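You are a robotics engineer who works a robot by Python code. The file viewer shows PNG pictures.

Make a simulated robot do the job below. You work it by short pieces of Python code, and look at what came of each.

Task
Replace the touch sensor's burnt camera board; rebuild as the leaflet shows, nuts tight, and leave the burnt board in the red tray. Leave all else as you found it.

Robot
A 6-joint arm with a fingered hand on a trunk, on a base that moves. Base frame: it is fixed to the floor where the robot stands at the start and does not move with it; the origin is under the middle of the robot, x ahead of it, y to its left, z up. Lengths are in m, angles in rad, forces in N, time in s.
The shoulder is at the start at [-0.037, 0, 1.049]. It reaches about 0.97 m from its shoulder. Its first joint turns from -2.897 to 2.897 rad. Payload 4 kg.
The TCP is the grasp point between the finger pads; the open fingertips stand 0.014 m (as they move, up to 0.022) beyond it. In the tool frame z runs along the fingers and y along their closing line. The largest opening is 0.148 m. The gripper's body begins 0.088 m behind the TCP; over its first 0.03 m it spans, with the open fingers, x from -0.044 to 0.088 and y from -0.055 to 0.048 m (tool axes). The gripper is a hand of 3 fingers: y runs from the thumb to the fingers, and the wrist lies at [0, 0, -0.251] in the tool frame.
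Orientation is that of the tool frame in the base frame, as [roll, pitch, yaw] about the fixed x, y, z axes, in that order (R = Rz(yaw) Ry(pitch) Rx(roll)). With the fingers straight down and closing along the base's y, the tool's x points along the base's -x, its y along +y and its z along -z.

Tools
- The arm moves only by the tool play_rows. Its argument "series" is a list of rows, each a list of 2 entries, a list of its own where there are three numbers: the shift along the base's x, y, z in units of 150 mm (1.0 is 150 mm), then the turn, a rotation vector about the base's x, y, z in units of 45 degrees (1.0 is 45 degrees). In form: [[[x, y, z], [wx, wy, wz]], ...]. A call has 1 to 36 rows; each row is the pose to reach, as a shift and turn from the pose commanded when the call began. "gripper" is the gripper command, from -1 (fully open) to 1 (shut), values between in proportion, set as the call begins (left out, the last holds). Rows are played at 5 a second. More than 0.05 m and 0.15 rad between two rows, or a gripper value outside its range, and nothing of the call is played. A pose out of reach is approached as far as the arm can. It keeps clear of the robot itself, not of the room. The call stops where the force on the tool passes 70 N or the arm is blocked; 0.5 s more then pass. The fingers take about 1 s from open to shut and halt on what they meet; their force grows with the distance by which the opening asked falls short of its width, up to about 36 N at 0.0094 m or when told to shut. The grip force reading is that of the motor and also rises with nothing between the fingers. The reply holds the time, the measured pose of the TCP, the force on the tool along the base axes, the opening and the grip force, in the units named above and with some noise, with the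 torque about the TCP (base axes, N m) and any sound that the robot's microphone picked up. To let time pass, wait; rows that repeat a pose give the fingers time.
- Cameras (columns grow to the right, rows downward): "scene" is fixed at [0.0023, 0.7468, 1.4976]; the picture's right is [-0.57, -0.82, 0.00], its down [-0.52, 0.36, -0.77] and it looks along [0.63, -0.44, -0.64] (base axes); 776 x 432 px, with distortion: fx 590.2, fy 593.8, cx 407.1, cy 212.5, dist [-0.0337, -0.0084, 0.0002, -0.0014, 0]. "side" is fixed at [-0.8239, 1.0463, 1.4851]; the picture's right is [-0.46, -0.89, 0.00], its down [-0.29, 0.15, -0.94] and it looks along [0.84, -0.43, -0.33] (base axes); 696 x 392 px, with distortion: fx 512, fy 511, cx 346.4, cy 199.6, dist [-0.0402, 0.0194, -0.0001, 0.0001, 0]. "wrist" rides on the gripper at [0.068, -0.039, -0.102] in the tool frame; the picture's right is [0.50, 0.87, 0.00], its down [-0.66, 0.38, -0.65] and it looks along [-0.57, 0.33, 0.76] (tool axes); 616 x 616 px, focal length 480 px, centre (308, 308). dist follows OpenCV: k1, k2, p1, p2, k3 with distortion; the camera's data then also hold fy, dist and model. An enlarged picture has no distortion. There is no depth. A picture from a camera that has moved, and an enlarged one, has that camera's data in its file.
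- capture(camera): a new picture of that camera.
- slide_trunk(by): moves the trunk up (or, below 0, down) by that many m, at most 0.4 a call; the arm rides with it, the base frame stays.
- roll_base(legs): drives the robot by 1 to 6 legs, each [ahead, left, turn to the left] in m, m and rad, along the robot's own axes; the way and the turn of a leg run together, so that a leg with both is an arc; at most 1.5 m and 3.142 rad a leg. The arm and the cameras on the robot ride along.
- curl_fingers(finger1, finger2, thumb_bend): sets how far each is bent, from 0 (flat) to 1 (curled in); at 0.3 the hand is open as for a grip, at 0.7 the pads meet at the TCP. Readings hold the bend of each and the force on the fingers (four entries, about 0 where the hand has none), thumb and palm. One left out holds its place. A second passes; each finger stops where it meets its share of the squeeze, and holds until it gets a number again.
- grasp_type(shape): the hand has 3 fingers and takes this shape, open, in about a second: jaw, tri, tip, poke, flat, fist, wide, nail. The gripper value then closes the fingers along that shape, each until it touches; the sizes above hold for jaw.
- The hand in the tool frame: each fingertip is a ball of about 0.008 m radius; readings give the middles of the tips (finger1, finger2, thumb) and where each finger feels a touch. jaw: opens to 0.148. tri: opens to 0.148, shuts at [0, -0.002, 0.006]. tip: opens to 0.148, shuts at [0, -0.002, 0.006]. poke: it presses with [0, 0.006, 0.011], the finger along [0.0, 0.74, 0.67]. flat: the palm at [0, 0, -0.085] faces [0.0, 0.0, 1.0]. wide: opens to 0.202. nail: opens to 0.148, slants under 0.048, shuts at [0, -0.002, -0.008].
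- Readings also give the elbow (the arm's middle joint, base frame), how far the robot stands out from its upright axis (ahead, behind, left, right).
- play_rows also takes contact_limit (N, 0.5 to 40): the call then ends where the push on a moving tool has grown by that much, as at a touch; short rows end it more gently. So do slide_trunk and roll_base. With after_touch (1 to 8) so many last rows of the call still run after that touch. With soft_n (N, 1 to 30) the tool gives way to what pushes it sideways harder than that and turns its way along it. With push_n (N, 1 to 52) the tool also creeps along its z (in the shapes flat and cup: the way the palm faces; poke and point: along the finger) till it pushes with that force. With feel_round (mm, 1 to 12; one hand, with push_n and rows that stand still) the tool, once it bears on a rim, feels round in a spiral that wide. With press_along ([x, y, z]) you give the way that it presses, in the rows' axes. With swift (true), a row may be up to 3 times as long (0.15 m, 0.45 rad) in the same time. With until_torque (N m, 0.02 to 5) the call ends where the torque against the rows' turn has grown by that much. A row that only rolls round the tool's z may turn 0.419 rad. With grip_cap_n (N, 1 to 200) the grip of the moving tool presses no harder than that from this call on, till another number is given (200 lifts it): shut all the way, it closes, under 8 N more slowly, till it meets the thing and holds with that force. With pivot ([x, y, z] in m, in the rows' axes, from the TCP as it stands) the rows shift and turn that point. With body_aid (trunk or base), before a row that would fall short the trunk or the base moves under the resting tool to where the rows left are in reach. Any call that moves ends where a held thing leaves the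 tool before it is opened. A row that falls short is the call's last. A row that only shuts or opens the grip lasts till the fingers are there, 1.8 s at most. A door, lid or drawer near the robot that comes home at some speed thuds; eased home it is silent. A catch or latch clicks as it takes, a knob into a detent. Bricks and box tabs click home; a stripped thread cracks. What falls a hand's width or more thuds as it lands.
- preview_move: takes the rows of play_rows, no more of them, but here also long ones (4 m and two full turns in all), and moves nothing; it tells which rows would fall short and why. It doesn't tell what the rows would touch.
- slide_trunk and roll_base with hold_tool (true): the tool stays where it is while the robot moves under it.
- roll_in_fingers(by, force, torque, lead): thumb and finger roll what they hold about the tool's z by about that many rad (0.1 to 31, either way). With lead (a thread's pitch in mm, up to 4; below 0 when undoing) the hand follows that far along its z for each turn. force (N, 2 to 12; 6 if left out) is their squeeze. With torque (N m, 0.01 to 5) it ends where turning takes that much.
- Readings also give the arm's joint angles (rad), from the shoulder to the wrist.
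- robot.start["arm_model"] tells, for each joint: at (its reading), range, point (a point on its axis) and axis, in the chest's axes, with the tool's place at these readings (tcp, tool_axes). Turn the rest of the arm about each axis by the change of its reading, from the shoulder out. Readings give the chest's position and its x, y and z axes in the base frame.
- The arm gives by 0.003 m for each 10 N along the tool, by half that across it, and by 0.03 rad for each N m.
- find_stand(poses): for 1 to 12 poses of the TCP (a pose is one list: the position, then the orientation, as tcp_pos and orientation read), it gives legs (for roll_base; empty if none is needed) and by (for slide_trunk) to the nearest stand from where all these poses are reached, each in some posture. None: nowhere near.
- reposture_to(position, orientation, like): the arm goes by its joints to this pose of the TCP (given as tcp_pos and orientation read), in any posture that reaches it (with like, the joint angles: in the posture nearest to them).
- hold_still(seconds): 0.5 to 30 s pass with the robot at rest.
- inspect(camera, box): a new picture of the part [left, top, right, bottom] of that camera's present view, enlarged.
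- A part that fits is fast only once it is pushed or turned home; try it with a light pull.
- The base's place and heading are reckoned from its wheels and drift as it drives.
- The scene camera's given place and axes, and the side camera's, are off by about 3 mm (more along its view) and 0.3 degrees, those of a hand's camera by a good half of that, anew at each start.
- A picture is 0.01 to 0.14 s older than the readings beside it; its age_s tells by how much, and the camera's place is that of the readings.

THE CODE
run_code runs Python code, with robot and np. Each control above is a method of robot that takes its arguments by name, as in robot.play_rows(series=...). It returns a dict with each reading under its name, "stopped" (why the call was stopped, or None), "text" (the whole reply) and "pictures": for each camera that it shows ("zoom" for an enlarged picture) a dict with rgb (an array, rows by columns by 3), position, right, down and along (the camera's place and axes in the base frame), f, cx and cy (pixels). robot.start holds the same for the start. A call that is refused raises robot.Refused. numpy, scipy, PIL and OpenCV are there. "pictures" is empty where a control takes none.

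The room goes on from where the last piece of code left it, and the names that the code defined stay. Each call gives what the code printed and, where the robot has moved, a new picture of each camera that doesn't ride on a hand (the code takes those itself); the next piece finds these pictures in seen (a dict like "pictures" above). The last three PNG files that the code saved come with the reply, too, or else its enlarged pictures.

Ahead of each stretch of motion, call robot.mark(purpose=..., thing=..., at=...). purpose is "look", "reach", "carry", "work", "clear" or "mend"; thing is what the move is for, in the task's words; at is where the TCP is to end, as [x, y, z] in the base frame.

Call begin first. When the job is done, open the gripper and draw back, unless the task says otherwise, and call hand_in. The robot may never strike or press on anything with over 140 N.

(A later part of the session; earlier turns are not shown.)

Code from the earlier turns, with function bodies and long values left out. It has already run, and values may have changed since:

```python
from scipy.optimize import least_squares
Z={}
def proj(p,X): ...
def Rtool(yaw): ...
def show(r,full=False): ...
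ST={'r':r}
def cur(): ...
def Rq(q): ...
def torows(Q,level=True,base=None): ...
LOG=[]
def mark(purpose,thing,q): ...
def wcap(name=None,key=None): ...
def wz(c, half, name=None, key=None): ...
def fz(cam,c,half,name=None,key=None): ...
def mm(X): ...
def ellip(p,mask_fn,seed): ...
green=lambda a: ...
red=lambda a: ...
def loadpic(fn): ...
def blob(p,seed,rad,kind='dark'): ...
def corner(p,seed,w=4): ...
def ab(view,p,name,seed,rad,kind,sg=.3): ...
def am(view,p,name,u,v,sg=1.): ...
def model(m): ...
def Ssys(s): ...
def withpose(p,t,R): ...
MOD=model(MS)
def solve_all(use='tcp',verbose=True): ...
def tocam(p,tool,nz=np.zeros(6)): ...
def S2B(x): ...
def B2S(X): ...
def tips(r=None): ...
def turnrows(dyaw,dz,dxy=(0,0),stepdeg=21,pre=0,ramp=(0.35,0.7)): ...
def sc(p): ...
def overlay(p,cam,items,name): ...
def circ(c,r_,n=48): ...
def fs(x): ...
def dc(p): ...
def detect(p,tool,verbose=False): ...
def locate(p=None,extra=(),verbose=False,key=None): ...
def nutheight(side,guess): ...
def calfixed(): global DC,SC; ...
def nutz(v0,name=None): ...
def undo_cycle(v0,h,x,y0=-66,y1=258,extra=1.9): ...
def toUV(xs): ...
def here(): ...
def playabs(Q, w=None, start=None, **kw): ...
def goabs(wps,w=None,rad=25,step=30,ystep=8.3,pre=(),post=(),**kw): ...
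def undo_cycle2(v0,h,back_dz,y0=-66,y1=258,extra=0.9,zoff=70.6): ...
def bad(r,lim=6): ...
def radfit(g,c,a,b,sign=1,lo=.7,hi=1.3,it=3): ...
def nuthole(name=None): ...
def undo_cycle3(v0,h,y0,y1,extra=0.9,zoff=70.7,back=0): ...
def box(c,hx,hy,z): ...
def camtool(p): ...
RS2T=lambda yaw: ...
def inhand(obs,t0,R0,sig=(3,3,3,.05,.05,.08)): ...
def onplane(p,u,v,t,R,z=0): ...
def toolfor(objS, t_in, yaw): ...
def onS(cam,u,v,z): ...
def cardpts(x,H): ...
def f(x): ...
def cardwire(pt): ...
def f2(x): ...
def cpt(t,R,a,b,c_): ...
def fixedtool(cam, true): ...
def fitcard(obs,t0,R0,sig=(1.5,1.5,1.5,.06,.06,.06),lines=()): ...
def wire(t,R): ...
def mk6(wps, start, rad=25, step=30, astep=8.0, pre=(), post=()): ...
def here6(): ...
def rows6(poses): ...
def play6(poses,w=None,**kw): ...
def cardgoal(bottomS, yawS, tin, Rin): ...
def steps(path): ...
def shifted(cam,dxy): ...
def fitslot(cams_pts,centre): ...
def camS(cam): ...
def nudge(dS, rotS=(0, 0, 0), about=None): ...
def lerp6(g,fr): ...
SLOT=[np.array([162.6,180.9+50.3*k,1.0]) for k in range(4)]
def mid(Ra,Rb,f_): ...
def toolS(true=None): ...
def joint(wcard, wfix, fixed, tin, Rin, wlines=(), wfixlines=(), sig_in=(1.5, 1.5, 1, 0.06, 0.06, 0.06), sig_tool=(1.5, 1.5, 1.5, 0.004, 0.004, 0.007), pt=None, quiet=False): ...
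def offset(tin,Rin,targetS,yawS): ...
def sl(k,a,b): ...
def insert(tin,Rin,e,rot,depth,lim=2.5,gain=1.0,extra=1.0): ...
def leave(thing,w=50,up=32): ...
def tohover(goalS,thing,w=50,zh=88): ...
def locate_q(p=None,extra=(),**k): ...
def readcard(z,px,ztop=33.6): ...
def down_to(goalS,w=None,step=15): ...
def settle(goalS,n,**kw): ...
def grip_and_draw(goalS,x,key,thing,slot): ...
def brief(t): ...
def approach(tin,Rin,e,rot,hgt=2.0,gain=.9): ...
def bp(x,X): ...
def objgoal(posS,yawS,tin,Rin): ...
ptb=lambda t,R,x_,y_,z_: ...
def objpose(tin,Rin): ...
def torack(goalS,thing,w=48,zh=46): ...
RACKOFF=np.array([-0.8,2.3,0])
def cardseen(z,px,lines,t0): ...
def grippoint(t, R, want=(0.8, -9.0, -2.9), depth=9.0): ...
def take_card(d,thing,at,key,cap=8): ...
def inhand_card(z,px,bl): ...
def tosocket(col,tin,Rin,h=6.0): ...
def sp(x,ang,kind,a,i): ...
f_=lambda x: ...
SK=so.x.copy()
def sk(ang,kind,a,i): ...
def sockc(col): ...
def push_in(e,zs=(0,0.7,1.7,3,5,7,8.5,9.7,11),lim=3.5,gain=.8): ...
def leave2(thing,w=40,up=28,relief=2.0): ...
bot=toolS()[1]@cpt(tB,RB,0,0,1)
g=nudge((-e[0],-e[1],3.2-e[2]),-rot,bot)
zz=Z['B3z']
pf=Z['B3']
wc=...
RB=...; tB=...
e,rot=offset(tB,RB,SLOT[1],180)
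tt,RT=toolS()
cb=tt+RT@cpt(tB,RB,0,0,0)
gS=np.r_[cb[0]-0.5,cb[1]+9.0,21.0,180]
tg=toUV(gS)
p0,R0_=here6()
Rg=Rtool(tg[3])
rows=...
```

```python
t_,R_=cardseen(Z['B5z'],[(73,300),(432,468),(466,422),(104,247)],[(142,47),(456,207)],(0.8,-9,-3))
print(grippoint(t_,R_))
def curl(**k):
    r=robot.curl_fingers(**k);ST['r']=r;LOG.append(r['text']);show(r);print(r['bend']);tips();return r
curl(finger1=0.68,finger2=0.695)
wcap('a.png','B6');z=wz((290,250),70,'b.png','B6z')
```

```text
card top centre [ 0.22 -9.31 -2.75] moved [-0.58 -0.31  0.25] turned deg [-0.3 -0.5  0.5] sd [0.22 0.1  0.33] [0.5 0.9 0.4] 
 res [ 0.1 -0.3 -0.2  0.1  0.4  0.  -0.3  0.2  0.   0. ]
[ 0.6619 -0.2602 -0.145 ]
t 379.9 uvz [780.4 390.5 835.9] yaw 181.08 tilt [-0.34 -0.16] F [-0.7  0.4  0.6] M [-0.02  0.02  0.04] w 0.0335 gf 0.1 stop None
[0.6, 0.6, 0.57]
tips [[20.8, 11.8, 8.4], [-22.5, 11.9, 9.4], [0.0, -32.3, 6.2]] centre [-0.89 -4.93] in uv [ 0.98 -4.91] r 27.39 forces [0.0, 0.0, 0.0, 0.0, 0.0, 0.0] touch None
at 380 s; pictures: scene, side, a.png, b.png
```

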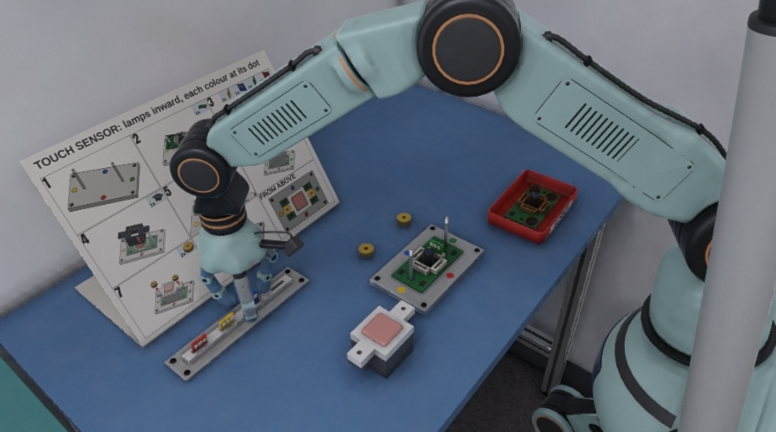

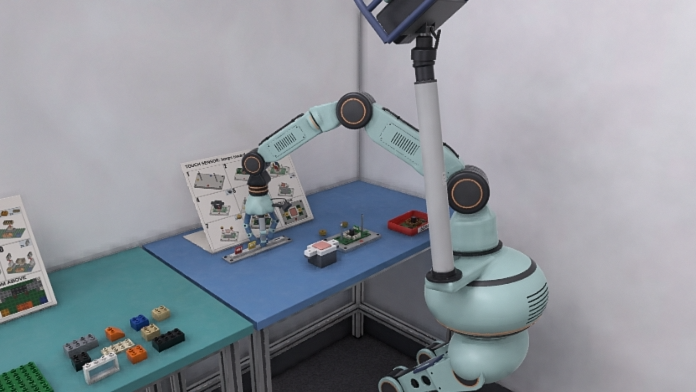

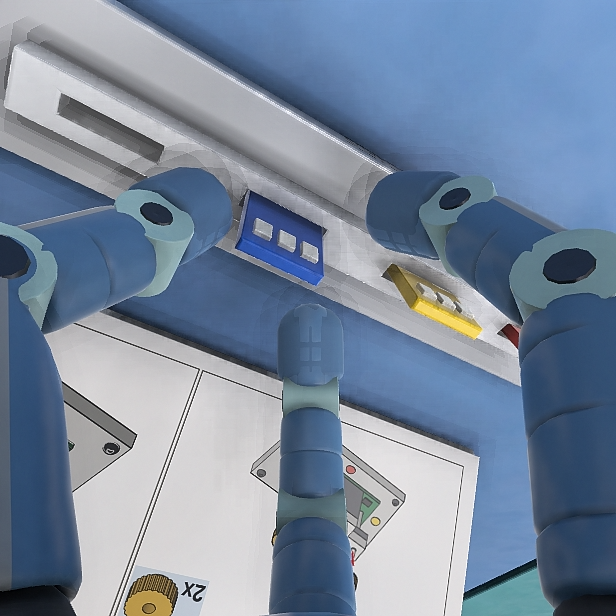

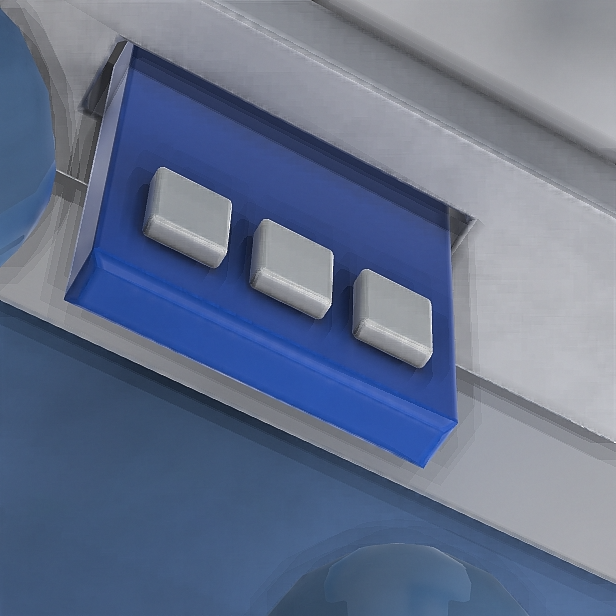

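```python
print(ST['r']['text'])
r=robot.hold_still(seconds=0.8);ST['r']=r;LOG.append(r['text']);show(r);print(r['bend']);tips()
```

```text
t: 379.9
tcp_pos: [0.6237, 0.6104, 0.8359]
orientation: [-3.139, -0.006, -2.812]
contact_force: [-0.8, 0.2, 0.6]
mean force: [0.14, -0.13, 0.15]
moment: [-0.02, 0.01, 0.04]
gripper_width: 0.0335
gripper_force: 0.1
shape: fingers
bend: [0.6, 0.6, 0.57]
finger forces: [0.0, 0.0, 0.0, 0.0, 0.0, 0.0]
fingertips: [[0.0208, 0.0118, 0.0084], [-0.0225, 0.0119, 0.0094], [0.0, -0.0323, 0.0062]]
joint angles: [-0.545, 0.745, 0.0, 1.272, -0.113, 0.977, -0.976]
elbow: [0.4374, 0.3691, 1.2516]
trunk travel left (down, up): [-0.2, 0.117]
robot x, y, heading: [0.2537, 0.1519, 0.326]
stands out: [0.558, 0.309, 0.372, 0.26]
chest position: [0.1879, 0.1309, 1.0549]
chest axes: [[0.9326, 0.3134, -0.1789], [-0.3186, 0.9479, 0.0], [0.1696, 0.057, 0.9839]]
t 380.7 uvz [780.4 390.5 835.9] yaw 181.08 tilt [-0.34 -0.16] F [0.1 0.9 0.2] M [ 0.01  0.02 -0.01] w 0.0258 gf 0.1 stop None
[0.67, 0.66, 0.57]
tips [[12.2, 6.6, 6.0], [-13.4, 7.3, 7.5], [0.0, -32.3, 6.2]] centre [ -1.08 -10.6 ] in uv [  1.28 -10.58] r 21.73 forces [0.0, 0.1, 0.1, 0.0, 0.1, 0.0] touch None
at 381 s; pictures: scene, side
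```

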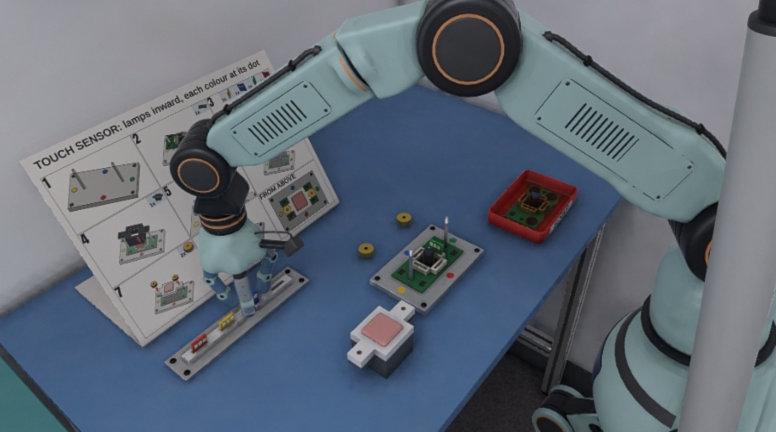

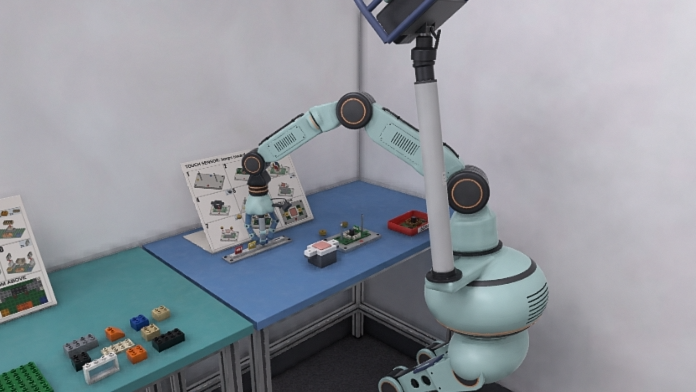

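```python
p0,R0_=here6()
r=play6([(p0,R0_)]*2);tips()
r=play6([(p0,R0_)]*5,w=0,grip_cap_n=8);tips()
wcap('a.png','B7');z=wz((290,250),70,'b.png','B7z')
```

```text
t 381.2 uvz [780.4 390.5 835.9] yaw 181.08 tilt [-0.34 -0.16] F [-0.6 -0.1  0.6] M [-0.01  0.01  0.  ] w 0.0242 gf 0.2 stop None
    ['mean force: [0.23, -0.14, -0.1]']
tips [[9.6, 6.1, 5.8], [-9.2, 4.5, 5.9], [0.0, -32.3, 6.2]] centre [  1.7  -12.32] in uv [ -1.47 -12.35] r 20.05 forces [0.2, 0.1, 0.1, 0.0, 0.0, 0.0] touch None
t 382.8 uvz [780.4 390.5 835.9] yaw 181.08 tilt [-0.34 -0.16] F [-0.5  0.8  1.4] M [ 0.01  0.01 -0.01] w 0.02 gf 7.8 stop None
    ['mean force: [-0.07, 0.12, 0.33]']
tips [[7.9, 4.9, 6.1], [-6.1, 3.5, 5.8], [-0.3, -27.9, 6.3]] centre [  2.44 -11.16] in uv [ -2.22 -11.2 ] r 16.96 forces [7.6, 7.0, 0.1, 0.1, 6.4, 0.0] touch [[0.0042, 0.0017, 0.0058], [0.0006, 0.002, 0.0059], [-0.0001, -0.0218, 0.0059]]
at 383 s; pictures: scene, side, a.png, b.png
```

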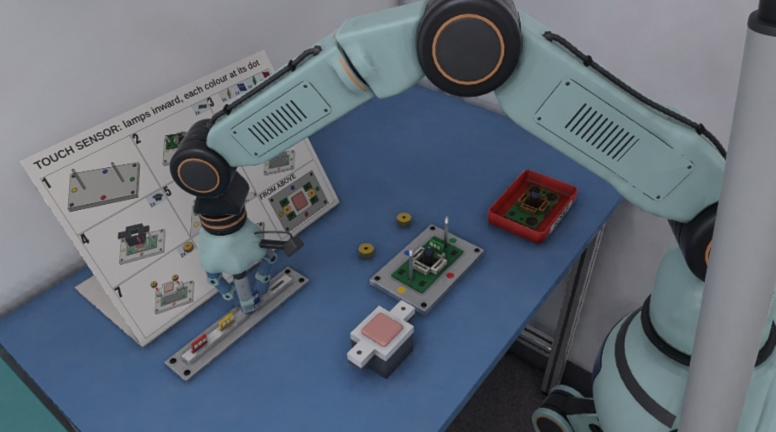

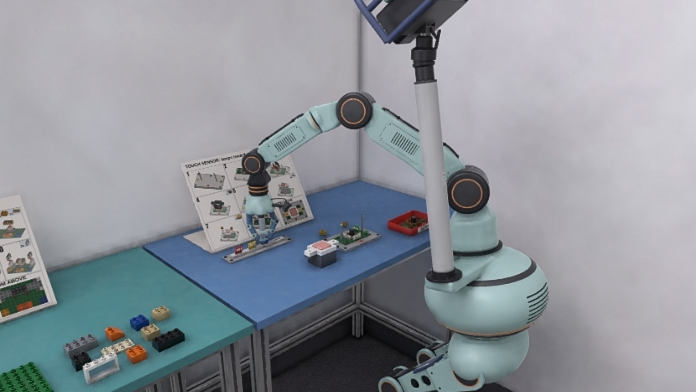

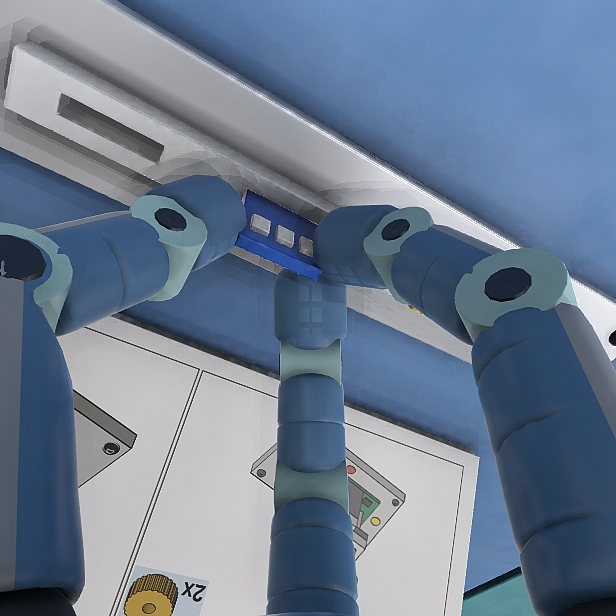

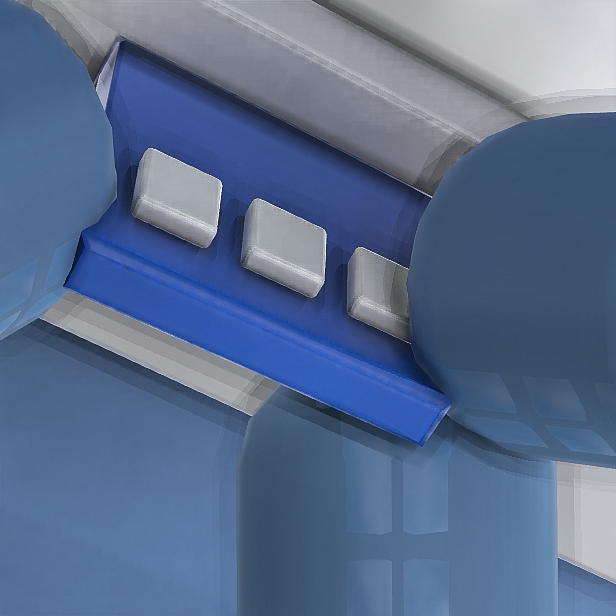

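```python
mark('carry','blue lamp board: into the socket at the blue dot',toUV([21.5,10,30,180]))
p0,R0_=here6();r=play6([(p0+[0,0,dz],R0_) for dz in (0.7,2.5,5,9,15)]);tips()
wcap('a.png','B8');z=wz((290,235),70,'b.png','B8z')
```

```text
t 384.2 uvz [779.3 389.8 850.8] yaw 181.08 tilt [-0.34 -0.16] F [ 0.1  0.7 -0.5] M [ 0.01 -0.    0.  ] w 0.0199 gf 7.7 stop None
tips [[7.9, 4.9, 6.1], [-6.1, 3.5, 5.8], [-0.3, -27.9, 6.3]] centre [  2.44 -11.16] in uv [ -2.22 -11.2 ] r 16.96 forces [7.6, 7.1, 0.1, 0.0, 6.6, 0.1] touch [[0.0035, 0.0015, 0.0064], [-0.0007, 0.0017, 0.0071], [-0.0001, -0.0218, 0.0058]]
at 384 s; pictures: scene, side, a.png, b.png
```

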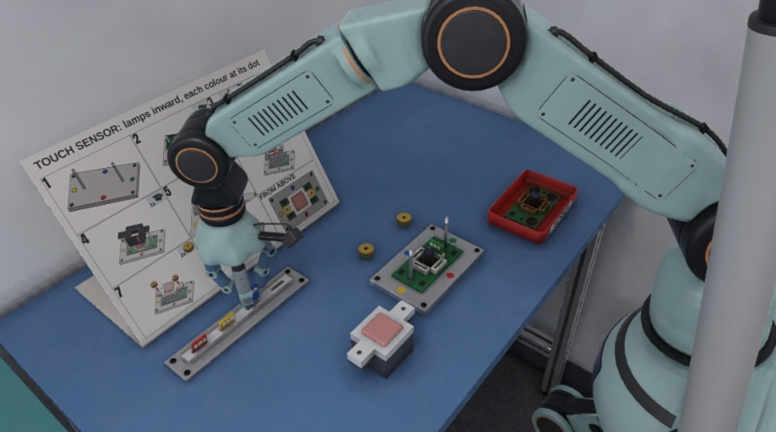

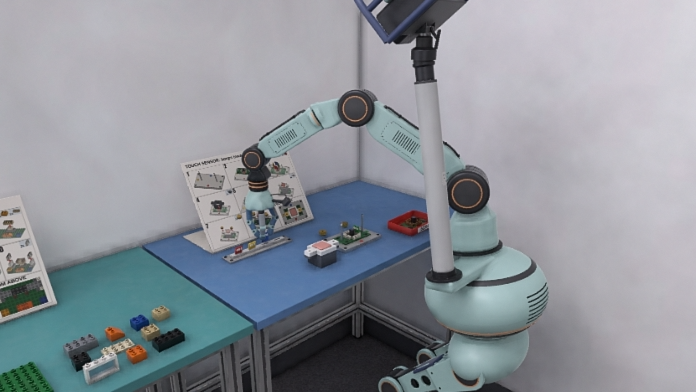

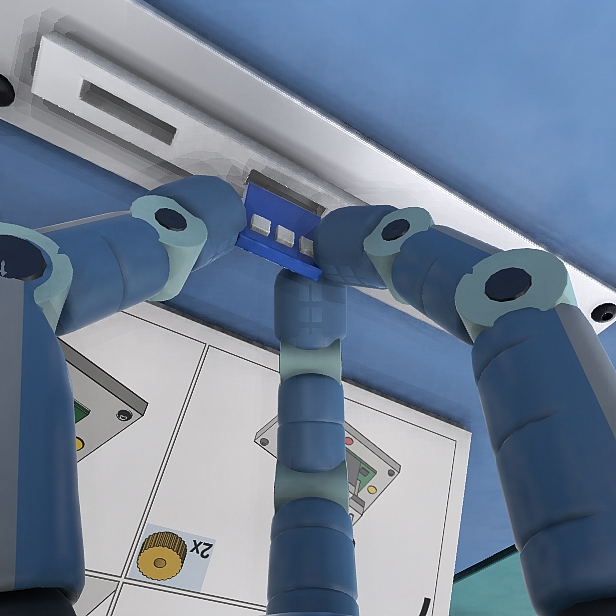

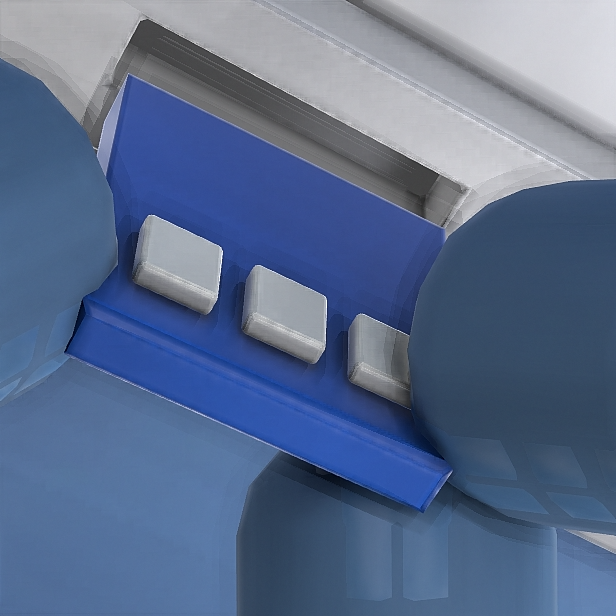

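```python
BOFF=np.array([0.8,0.15,0.15])
tB,RB=inhand_card(Z['B8z'],[(65,351),(422,514),(454,471),(None,None),(129,74)],(444,228))
tosocket('blue',tB,RB,h=5.5)
wcap('a.png','B9');x=locate();wz((290,225),70,'b.png','B9z');fz('scene',(640,143,840),18,'c.png','B9s')
```

```text
card top centre [-0.15 -9.85 -1.05] moved [-0.15 -1.85  1.95] turned deg [ 0.8 -0.9  0.1] sd [0.32 0.16 0.46] [0.4 0.4 0.4] 
 res [-0.5  1.5 -0.4  0.1  0.9 -2.1  0.8 -1.3 -1.7]
t 387.6 uvz [643.7 153.8 862.1] yaw 181.08 tilt [-1.27  0.3 ] F [0.1 0.6 0.1] M [0.   0.   0.02] w 0.0204 gf 8.1 stop None
tips [[7.9, 4.9, 6.1], [-6.1, 3.5, 5.8], [-0.3, -27.9, 6.3]] centre [  2.44 -11.16] in uv [ -2.23 -11.2 ] r 16.96 forces [8.4, 7.4, 0.1, 0.0, 6.3, 0.0] touch [[0.0046, 0.0028, 0.0059], [-0.0003, 0.002, 0.0063], [-0.0008, -0.0227, 0.006]]
located by ['yellow', 'scrBR'] tool in sensor frame [22.46  9.94 47.09] yaw 180.36 tilt [-1.26  0.28] err [ 0.3  -0.01  0.69] res 0.1
at 388 s; pictures: scene, side, a.png, b.png, c.png
```

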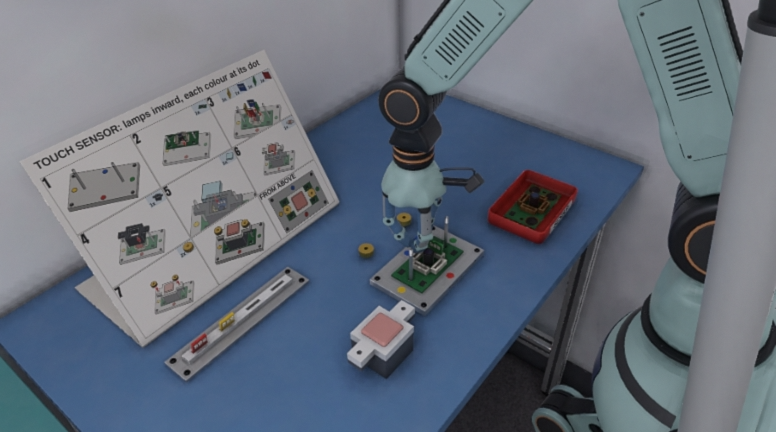

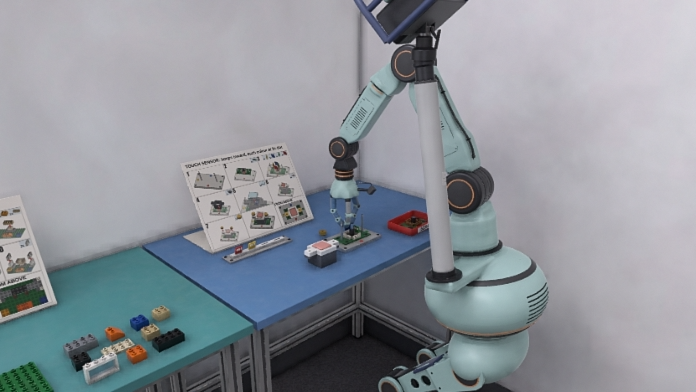

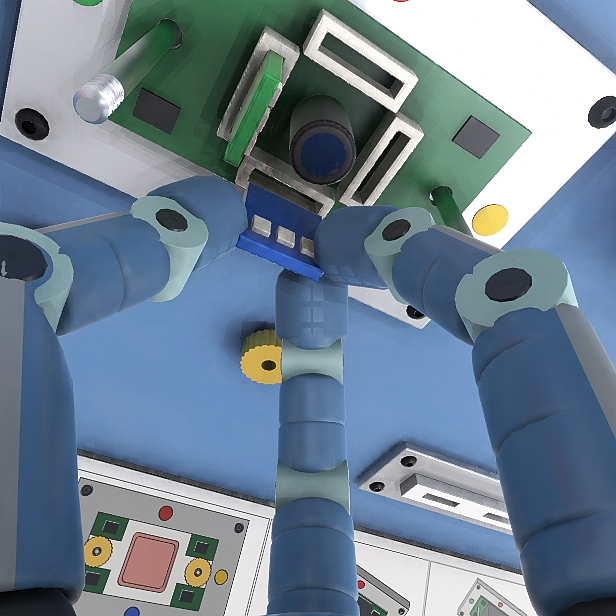

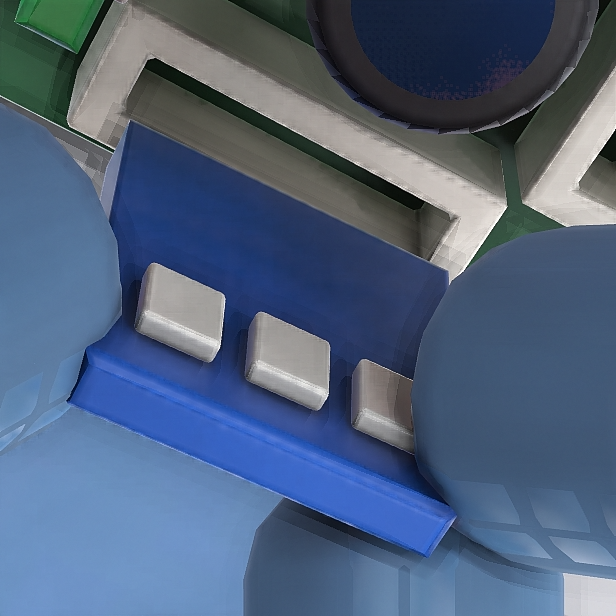

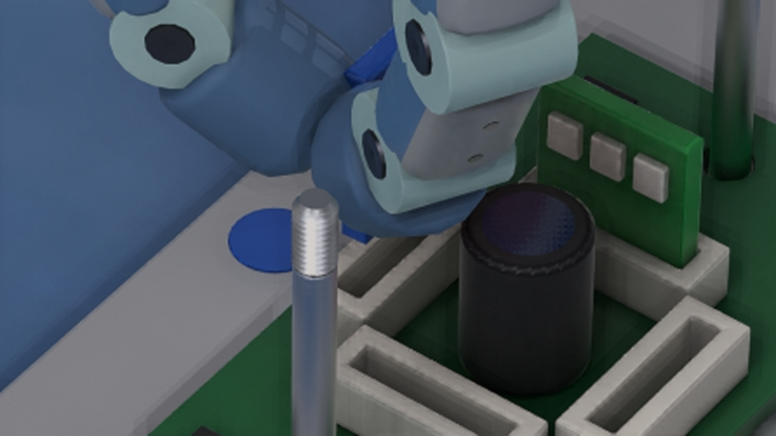

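```python
z=wz((320,115),112,'a.png','B9k');fz('side',(640,143,840),12,'b.png','B9d')
```

```text
at 388 s; pictures: a.png, b.png
```

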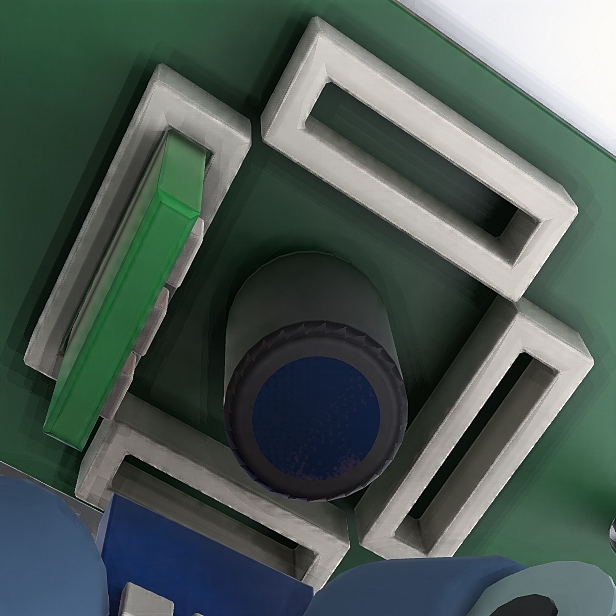

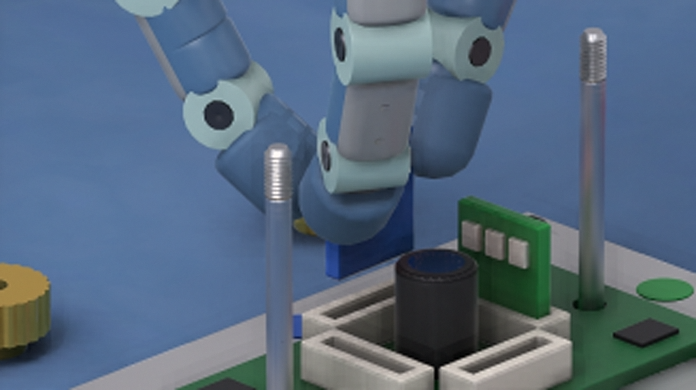

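```python
def refit_sockets(z,OB_,lens):
    global SK
    cs=camS(tocam(z,z['tool'],ST['nz']))
    def f(y):
        x=SK.copy();x[:3]=y
        return np.r_[np.concatenate([proj(cs,sp(x,*o[:4]))-[o[4]+.5,o[5]+.5] for o in OB_]),proj(cs,np.array([x[0],x[1],x[9]]))-np.array(lens)-.5]
    so=least_squares(f,SK[:3],loss='soft_l1');SK[:3]=so.x;print('board at',so.x.round(2),so.fun.round(1))
OB2=[(180,'o',1,0,261,138),(180,'o',-1,0,517,301),(180,'o',-1,1,578,210),(180,'s',1,1,329,80),(180,'s',-1,1,542,221),(180,'s',1,0,303,126),(270,'o',-1,0,251,141),(270,'o',1,1,23,360),(90,'o',1,1,594,363),(90,'s',1,0,523,347),(90,'s',1,1,560,371),(90,'o',-1,0,360,546),(0,'s',-1,0,127,452),(0,'s',1,0,319,553),(0,'o',1,0,350,545)]
refit_sockets(Z['B9k'],OB2,(316,418))
zz=Z['B9z'];pf=Z['B9']
wf=[(Z['B9k'],sk(*o[:4]),o[4],o[5],2) for o in OB2]+[(zz,sk(0,'s',-1,0),150,56,2),(zz,sk(0,'s',1,0),459,217,2),(zz,sk(0,'o',1,0),507,205,2)]+[(p_,MOD[n],u-.5,v-.5,sg) for p_,n,u,v,sg in detect(pf,pf['tool'])]
tB,RB=joint([(zz,(-1,1,0),68,400,1.5),(zz,(-1,-1,0),427,559,1.5),(zz,(1,-1,0),458,514,1.5),(zz,(1,1,1),131,120,1.5),(zz,(1,-1,1),449,272,1.5)],wf,
 [(camS(dc(Z['B9d'])),[((SK[0],SK[1],SK[9]),436,263),(sk(0,'o',1,1),303,316),(sk(90,'o',-1,1),303,344),(sk(180,'o',1,1),571,341),((0,48,69),277,146)],[((1,-1,1),338,280),((-1,-1,1),327,274),((1,1,1),413,247)],2)],
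 tB,RB)
cS_,yS_=sockc('blue');e,rot=offset(tB,RB,cS_,yS_)
```

```text
board at [ 0.4   0.47 -0.12] [ 2.7  0.5 -1.2  0.2  1.1 -1.6  0.  -3.3 -1.4 -1.2 -0.7  0.3 -0.3  1.3  1.1  0.2  1.1  0.3  0.2  2.1 -0.9  0.8  0.4 -3.6 -0.1 -0.1 -1.2  0.4 -0.5  0.   0.5
 -0.8]
tool err [ 0.12 -0.06  0.4 ] [ 0.01 -0.01  0.04] in-hand change [ 1.08 -0.46 -1.85] [-1.  -0.2 -1.4] foot sd [0.19 0.13 0.34] 
 res [-5.4  0.3  0.4  1.2  1.9 -0.8  0.9 -0.5 -1.6  0.1  1.4  0.5 -0.6  0.2  0.6 -0.6  0.1 -1.4 -0.7 -0.4 -0.2  0.3 -0.1  0.9  0.7  0.3  0.6  0.3  0.1  1.2 -0.4
  0.5  0.2 -1.7  0.1  0.1 -0.5  0.2 -0.2  0.1  0.5 -0.6 -1.4 -0.   0.  -0.7 -0.1 -0.   0.3  0.4  0.  -0.1  0.4  0.7 -0.6 -1.2 -0.8 -0.9  0.7  0.5  1.5 -1.9
  0.1  0.1 -1.2  0.7 -0.   1.6]
foot rel. target [ 0.14 -0.62  8.76] turned [0.51 0.17 1.84]
at 388 s; pictures: none, as the robot has not moved
```

```python
bot=toolS()[1]@cpt(tB,RB,0,0,1)
g=nudge((-e[0]*.9,-e[1]*.9,1.7-e[2]),-rot,bot)
r=play6(lerp6(g,(.35,.7,.92,1)))
wcap('a.png','B10');x=locate();wz((290,225),70,'b.png','B10z');fz('side',(640,143,840),12,'c.png','B10d');offset(tB,RB,cS_,yS_)
```

```text
t 388.6 uvz [644.  155.4 854.5] yaw 179.42 tilt [-1.03  0.04] F [ 1.  -0.5 -0.7] M [ 0.05 -0.02 -0.04] w 0.0204 gf 8.2 stop None
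located by ['yellow'] tool in sensor frame [21.96 11.04 38.31] yaw 178.73 tilt [-1.04  0.02] err [-0.51 -0.5  -0.49] res 0.1
foot rel. target [-0.52  0.42 -0.02] turned [ 0.19 -0.05  0.21]
at 389 s; pictures: scene, side, a.png, b.png, c.png
```

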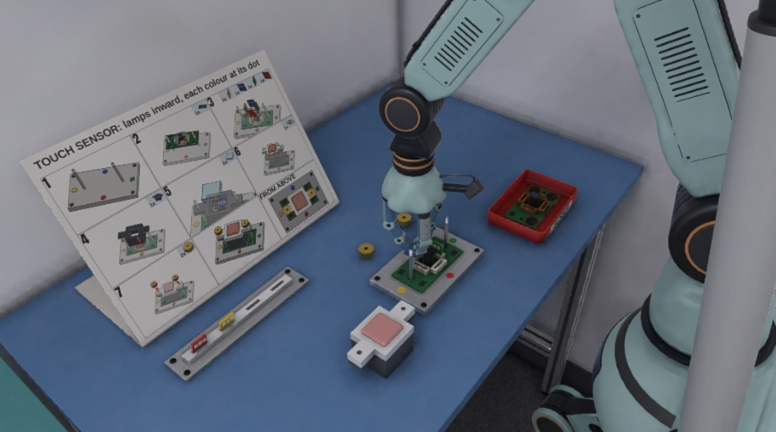

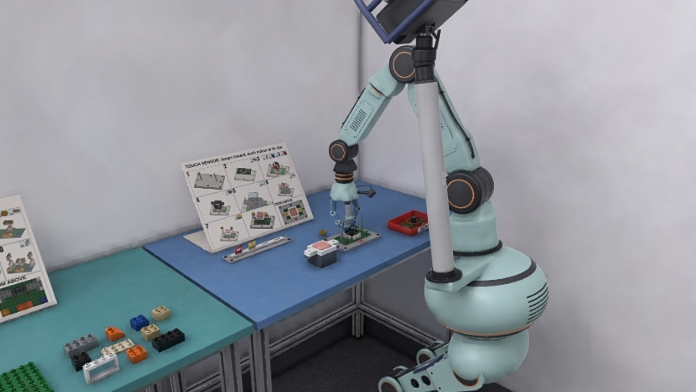

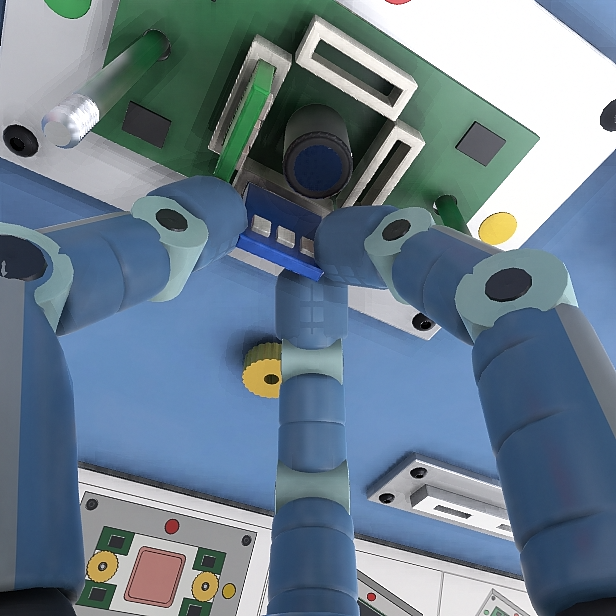

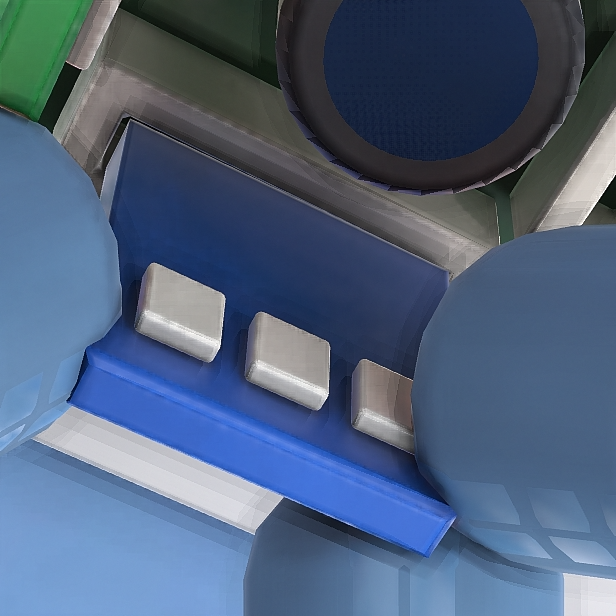

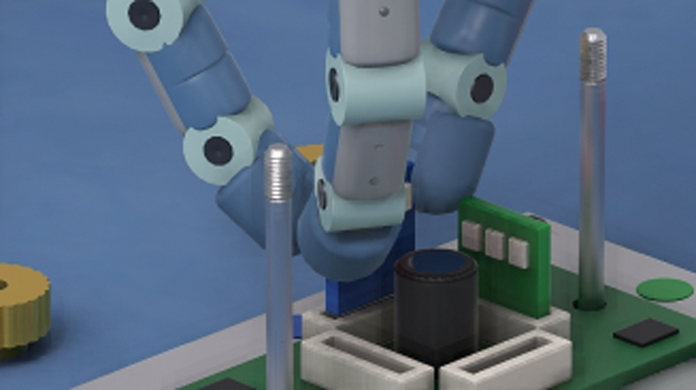

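```python
g=nudge((0.5,-0.3,0))
r=play6([(g[0]+[0,0,dz],g[1]) for dz in (0.5,0.3,-0.6,-1.8,-3.5,-5.5,-7.3,-8.7,-9.8,-11)],contact_limit=4.5);tips()
wcap('a.png','B11');x=locate();wz((290,225),70,'b.png','B11z');fz('side',(640,143,840),12,'c.png','B11d');offset(tB,RB,cS_,yS_)
```

```text
t 390.0 uvz [644.2 155.1 854.2] yaw 179.42 tilt [-0.92  0.04] F [-0.7  0.   0. ] M [-0.01 -0.03 -0.03] w 0.0204 gf 7.9 stop stopped in row 5: the force on the tool changed by as much as was asked; the commanded pose now lies on the row's line, as far along as the tool got
    ["stopped in row 5: the force on the tool changed by as much as was asked; the commanded pose now lies on the row's line, as far along as the tool got"]
tips [[7.9, 4.9, 6.1], [-6.1, 3.5, 5.8], [-0.3, -27.9, 6.3]] centre [  2.44 -11.16] in uv [ -2.55 -11.13] r 16.96 forces [8.3, 7.3, 0.1, 0.0, 6.3, 0.0] touch [[0.0041, 0.0018, 0.0062], [-0.0001, 0.0019, 0.0064], [-0.0001, -0.0226, 0.0065]]
located by ['yellow'] tool in sensor frame [22.17 10.84 38.07] yaw 178.71 tilt [-0.92  0.02] err [-0.43 -0.44 -0.43] res 0.1
foot rel. target [-0.27  0.22 -0.27] turned [ 0.19 -0.16  0.2 ]
at 390 s; pictures: scene, side, a.png, b.png, c.png
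```

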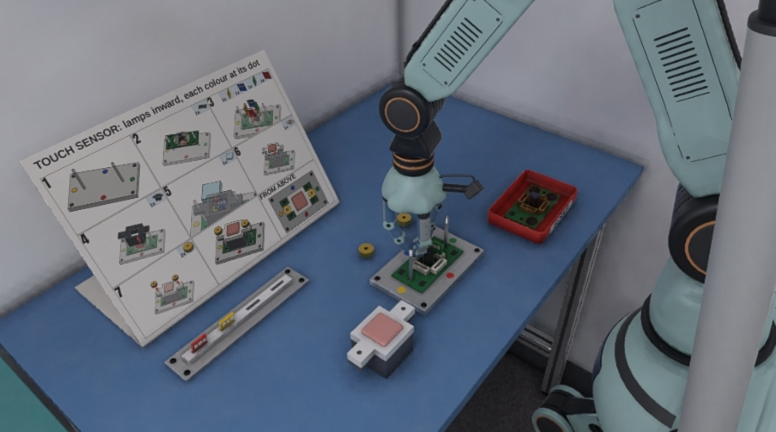

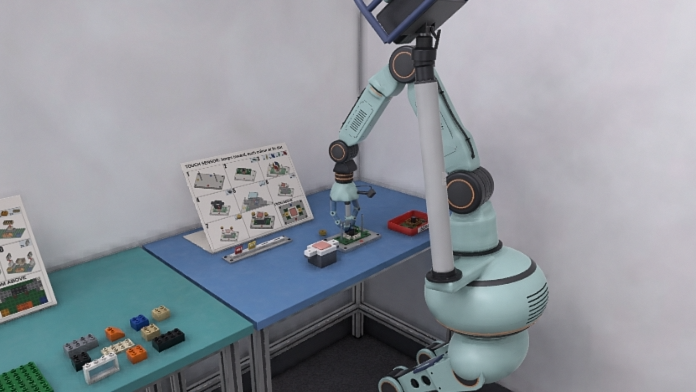

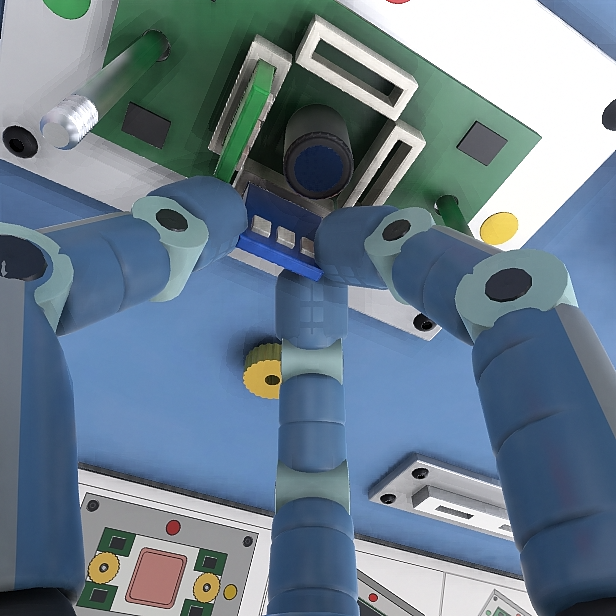

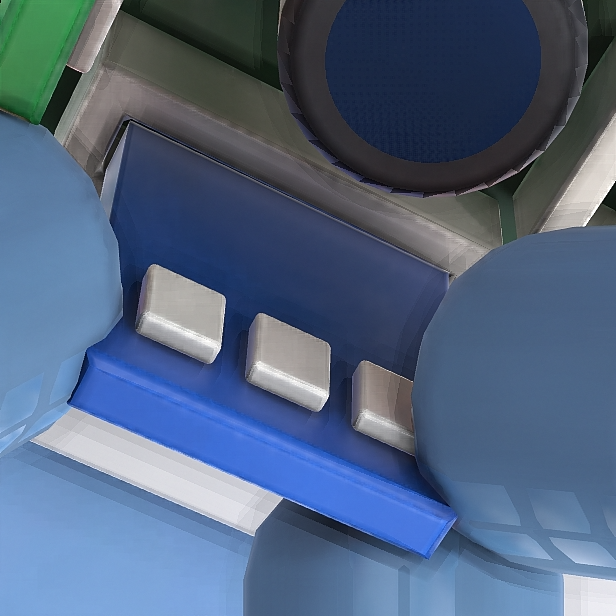

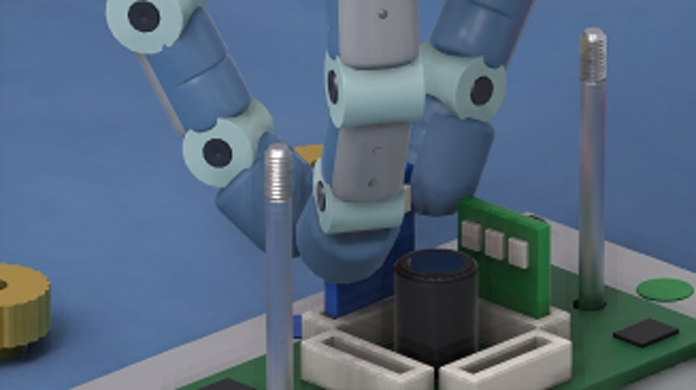

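```python
wz((258,188),18,'a.png','B11a');wz((312,212),18,'b.png','B11b');fz('scene',(643,155,830),9,'c.png','B11s')
```

```text
at 390 s; pictures: a.png, b.png, c.png
```

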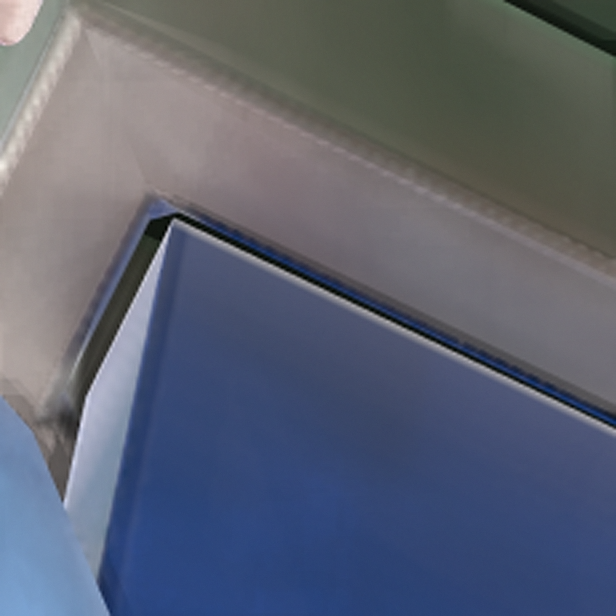

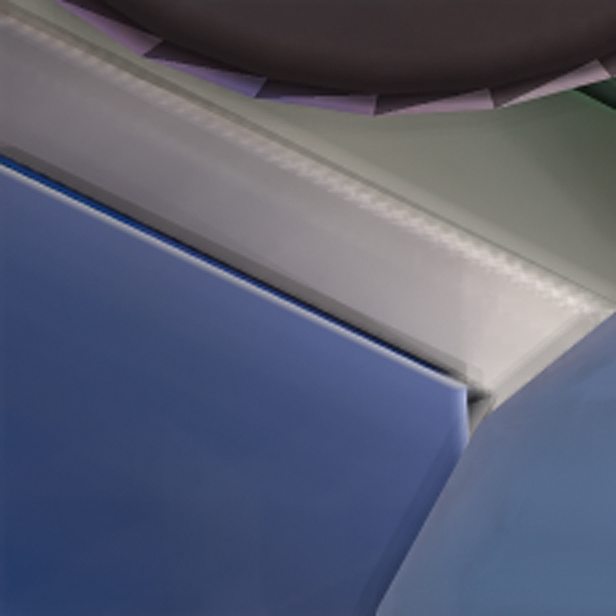

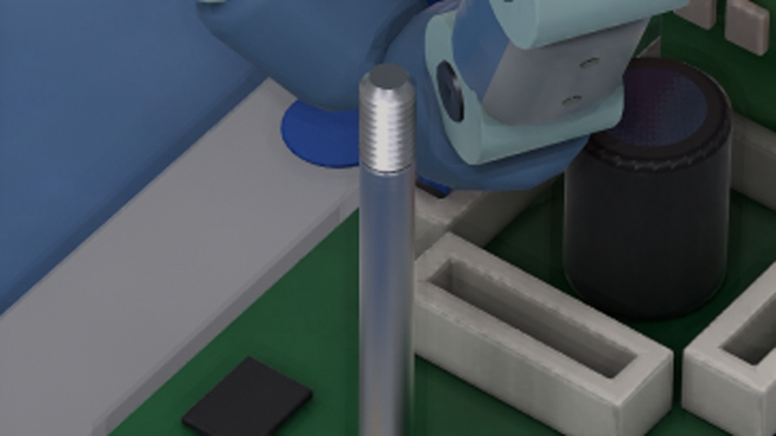

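```python
bot=toolS()[1]@cpt(tB,RB,0,0,1)
g=nudge((0.45,0,0),(0,0,-0.6),bot)
r=play6([(g[0]+[0,0,dz],g[1]) for dz in (0.8,0.6,-0.4,-1.6,-3.3,-5.3,-7.1,-8.5,-9.6,-10.8)],contact_limit=4.5);tips()
wcap('a.png','B12');x=locate();wz((290,225),70,'b.png','B12z');fz('side',(640,143,840),12,'c.png','B12d');offset(tB,RB,cS_,yS_)
```

```text
t 392.4 uvz [645.3 155.  846.3] yaw 178.79 tilt [-0.92 -0.01] F [-0.4 -0.7  3.1] M [-0.02  0.01  0.  ] w 0.02 gf 8.2 stop None
tips [[7.9, 4.9, 6.1], [-6.1, 3.5, 5.8], [-0.3, -27.9, 6.3]] centre [  2.44 -11.16] in uv [ -2.67 -11.11] r 16.96 forces [8.4, 7.2, 0.0, 0.1, 6.7, 0.1] touch [[0.0045, 0.002, 0.0066], [0.0002, 0.0012, 0.0062], [0.0001, -0.022, 0.0063]]
located by ['scrBL'] tool in sensor frame [22.49 10.86 29.55] yaw 178.17 tilt [-0.94 -0.05] err [-1.22 -0.27 -1.05] res 0.2
foot rel. target [-0.06  0.21 -8.77] turned [ 0.11 -0.14 -0.35]
at 392 s; pictures: scene, side, a.png, b.png, c.png
```

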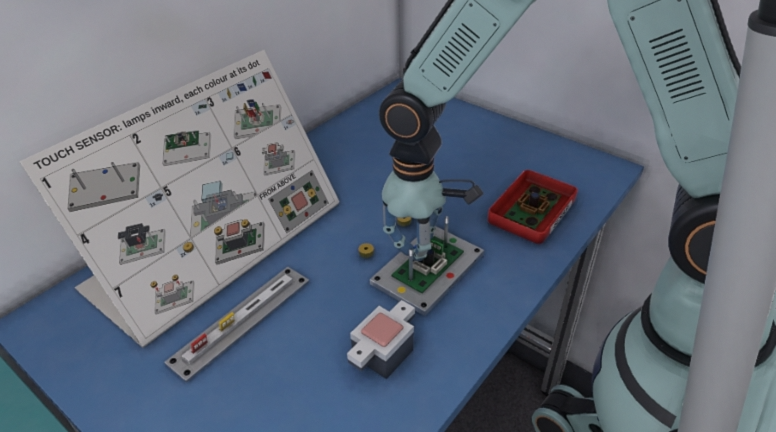

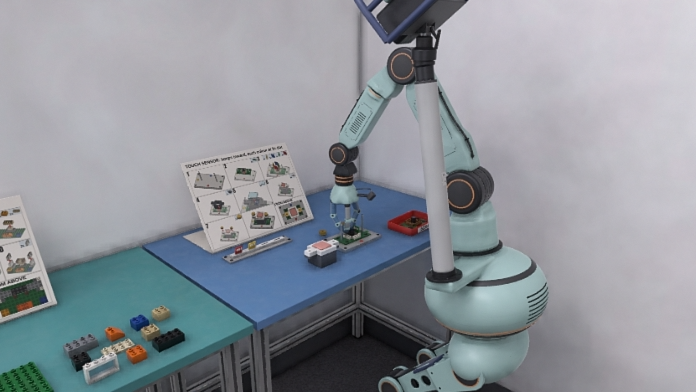

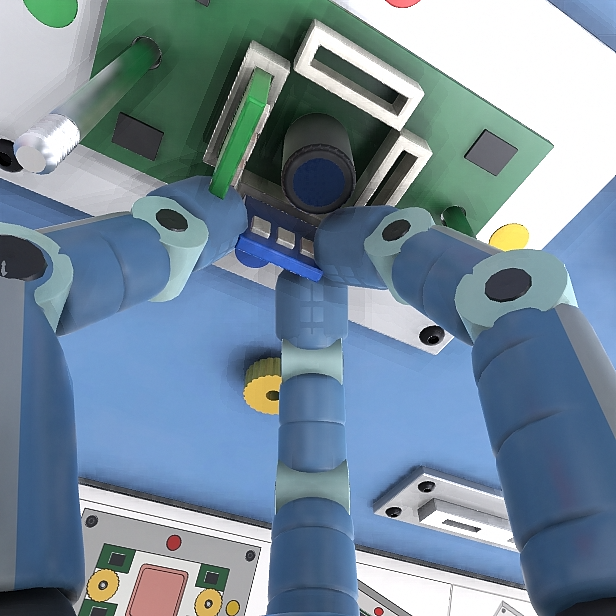

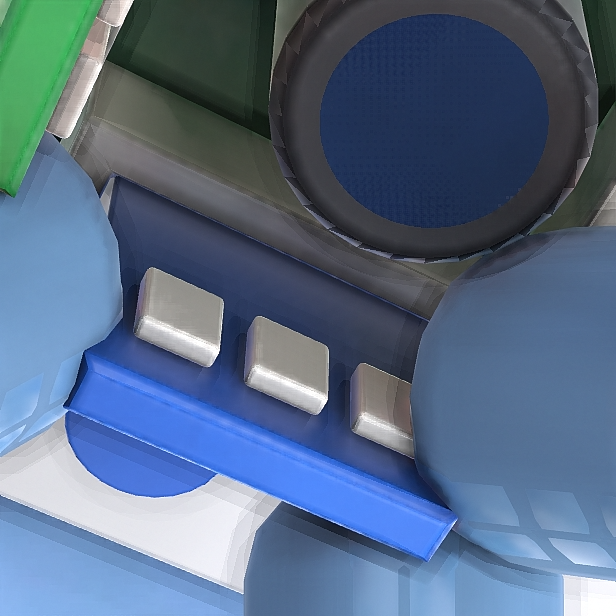

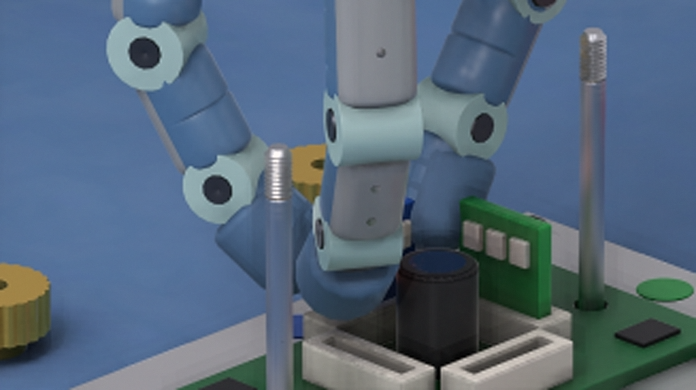

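```python
mark('work','blue lamp board: press home',here()+[0,0,-1.5,0])
p0,R0_=here6();r=play6([(p0+[0,0,dz],R0_) for dz in (-0.8,-1.6)],contact_limit=4);tips()
wcap(None,'B13');x=locate();offset(tB,RB,cS_,yS_)
leave2('blue lamp board',w=48,relief=3)
wcap(None,'B14');wz((305,170),70,'c.png','B14z');x=locate()
gY=np.r_[SLOT[2][:2]+RACKOFF[:2]+[0.3,9],20.5,180]
torack(gY,'yellow lamp board')
wcap('a.png','Y0');z=wz((295,195),60,'b.png','Y0z')
```

```text
t 393.7 uvz [645.2 155.1 846.4] yaw 178.79 tilt [-0.92 -0.01] F [-0.9  0.3  2. ] M [ 0.02  0.03 -0.02] w 0.02 gf 8.4 stop stopped in row 2: the force on the tool changed by as much as was asked; the commanded pose now lies on the row's line, as far along as the tool got
    ["stopped in row 2: the force on the tool changed by as much as was asked; the commanded pose now lies on the row's line, as far along as the tool got"]
tips [[7.9, 4.9, 6.1], [-6.2, 3.5, 5.7], [-0.3, -27.9, 6.3]] centre [  2.37 -11.14] in uv [ -2.61 -11.09] r 16.97 forces [8.4, 7.0, 0.0, 0.1, 6.5, 0.1] touch [[0.0044, 0.0019, 0.0065], [0.0003, 0.0021, 0.0062], [-0.0007, -0.022, 0.0067]]
located by [] tool in sensor frame [23.65 11.24 30.69] yaw 177.98 tilt [-0.92 -0.01] err [0. 0. 0.] res None
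foot rel. target [ 1.09  0.62 -7.63] turned [ 0.14 -0.17 -0.53]
t 395.4 uvz [642.7 153.7 874.8] yaw 178.79 tilt [-0.92 -0.01] F [ 0.1  0.8 -1.2] M [ 0.01  0.02 -0.01] w 0.048 gf 0.0 stop None
located by ['scrFL', 'scrBL', 'scrBR'] tool in sensor frame [22.17 10.29 59.28] yaw 178.14 tilt [-0.88 -0.03] err [1.08 0.41 0.19] res 0.2
t 398.5 uvz [782.1 440.  862.9] yaw 180.28 tilt [-0.17  0.09] F [-1.3  0.3 -0.2] M [-0.04  0.    0.02] w 0.048 gf 0.0 stop None
at 399 s; pictures: scene, side, c.png, a.png, b.png
```

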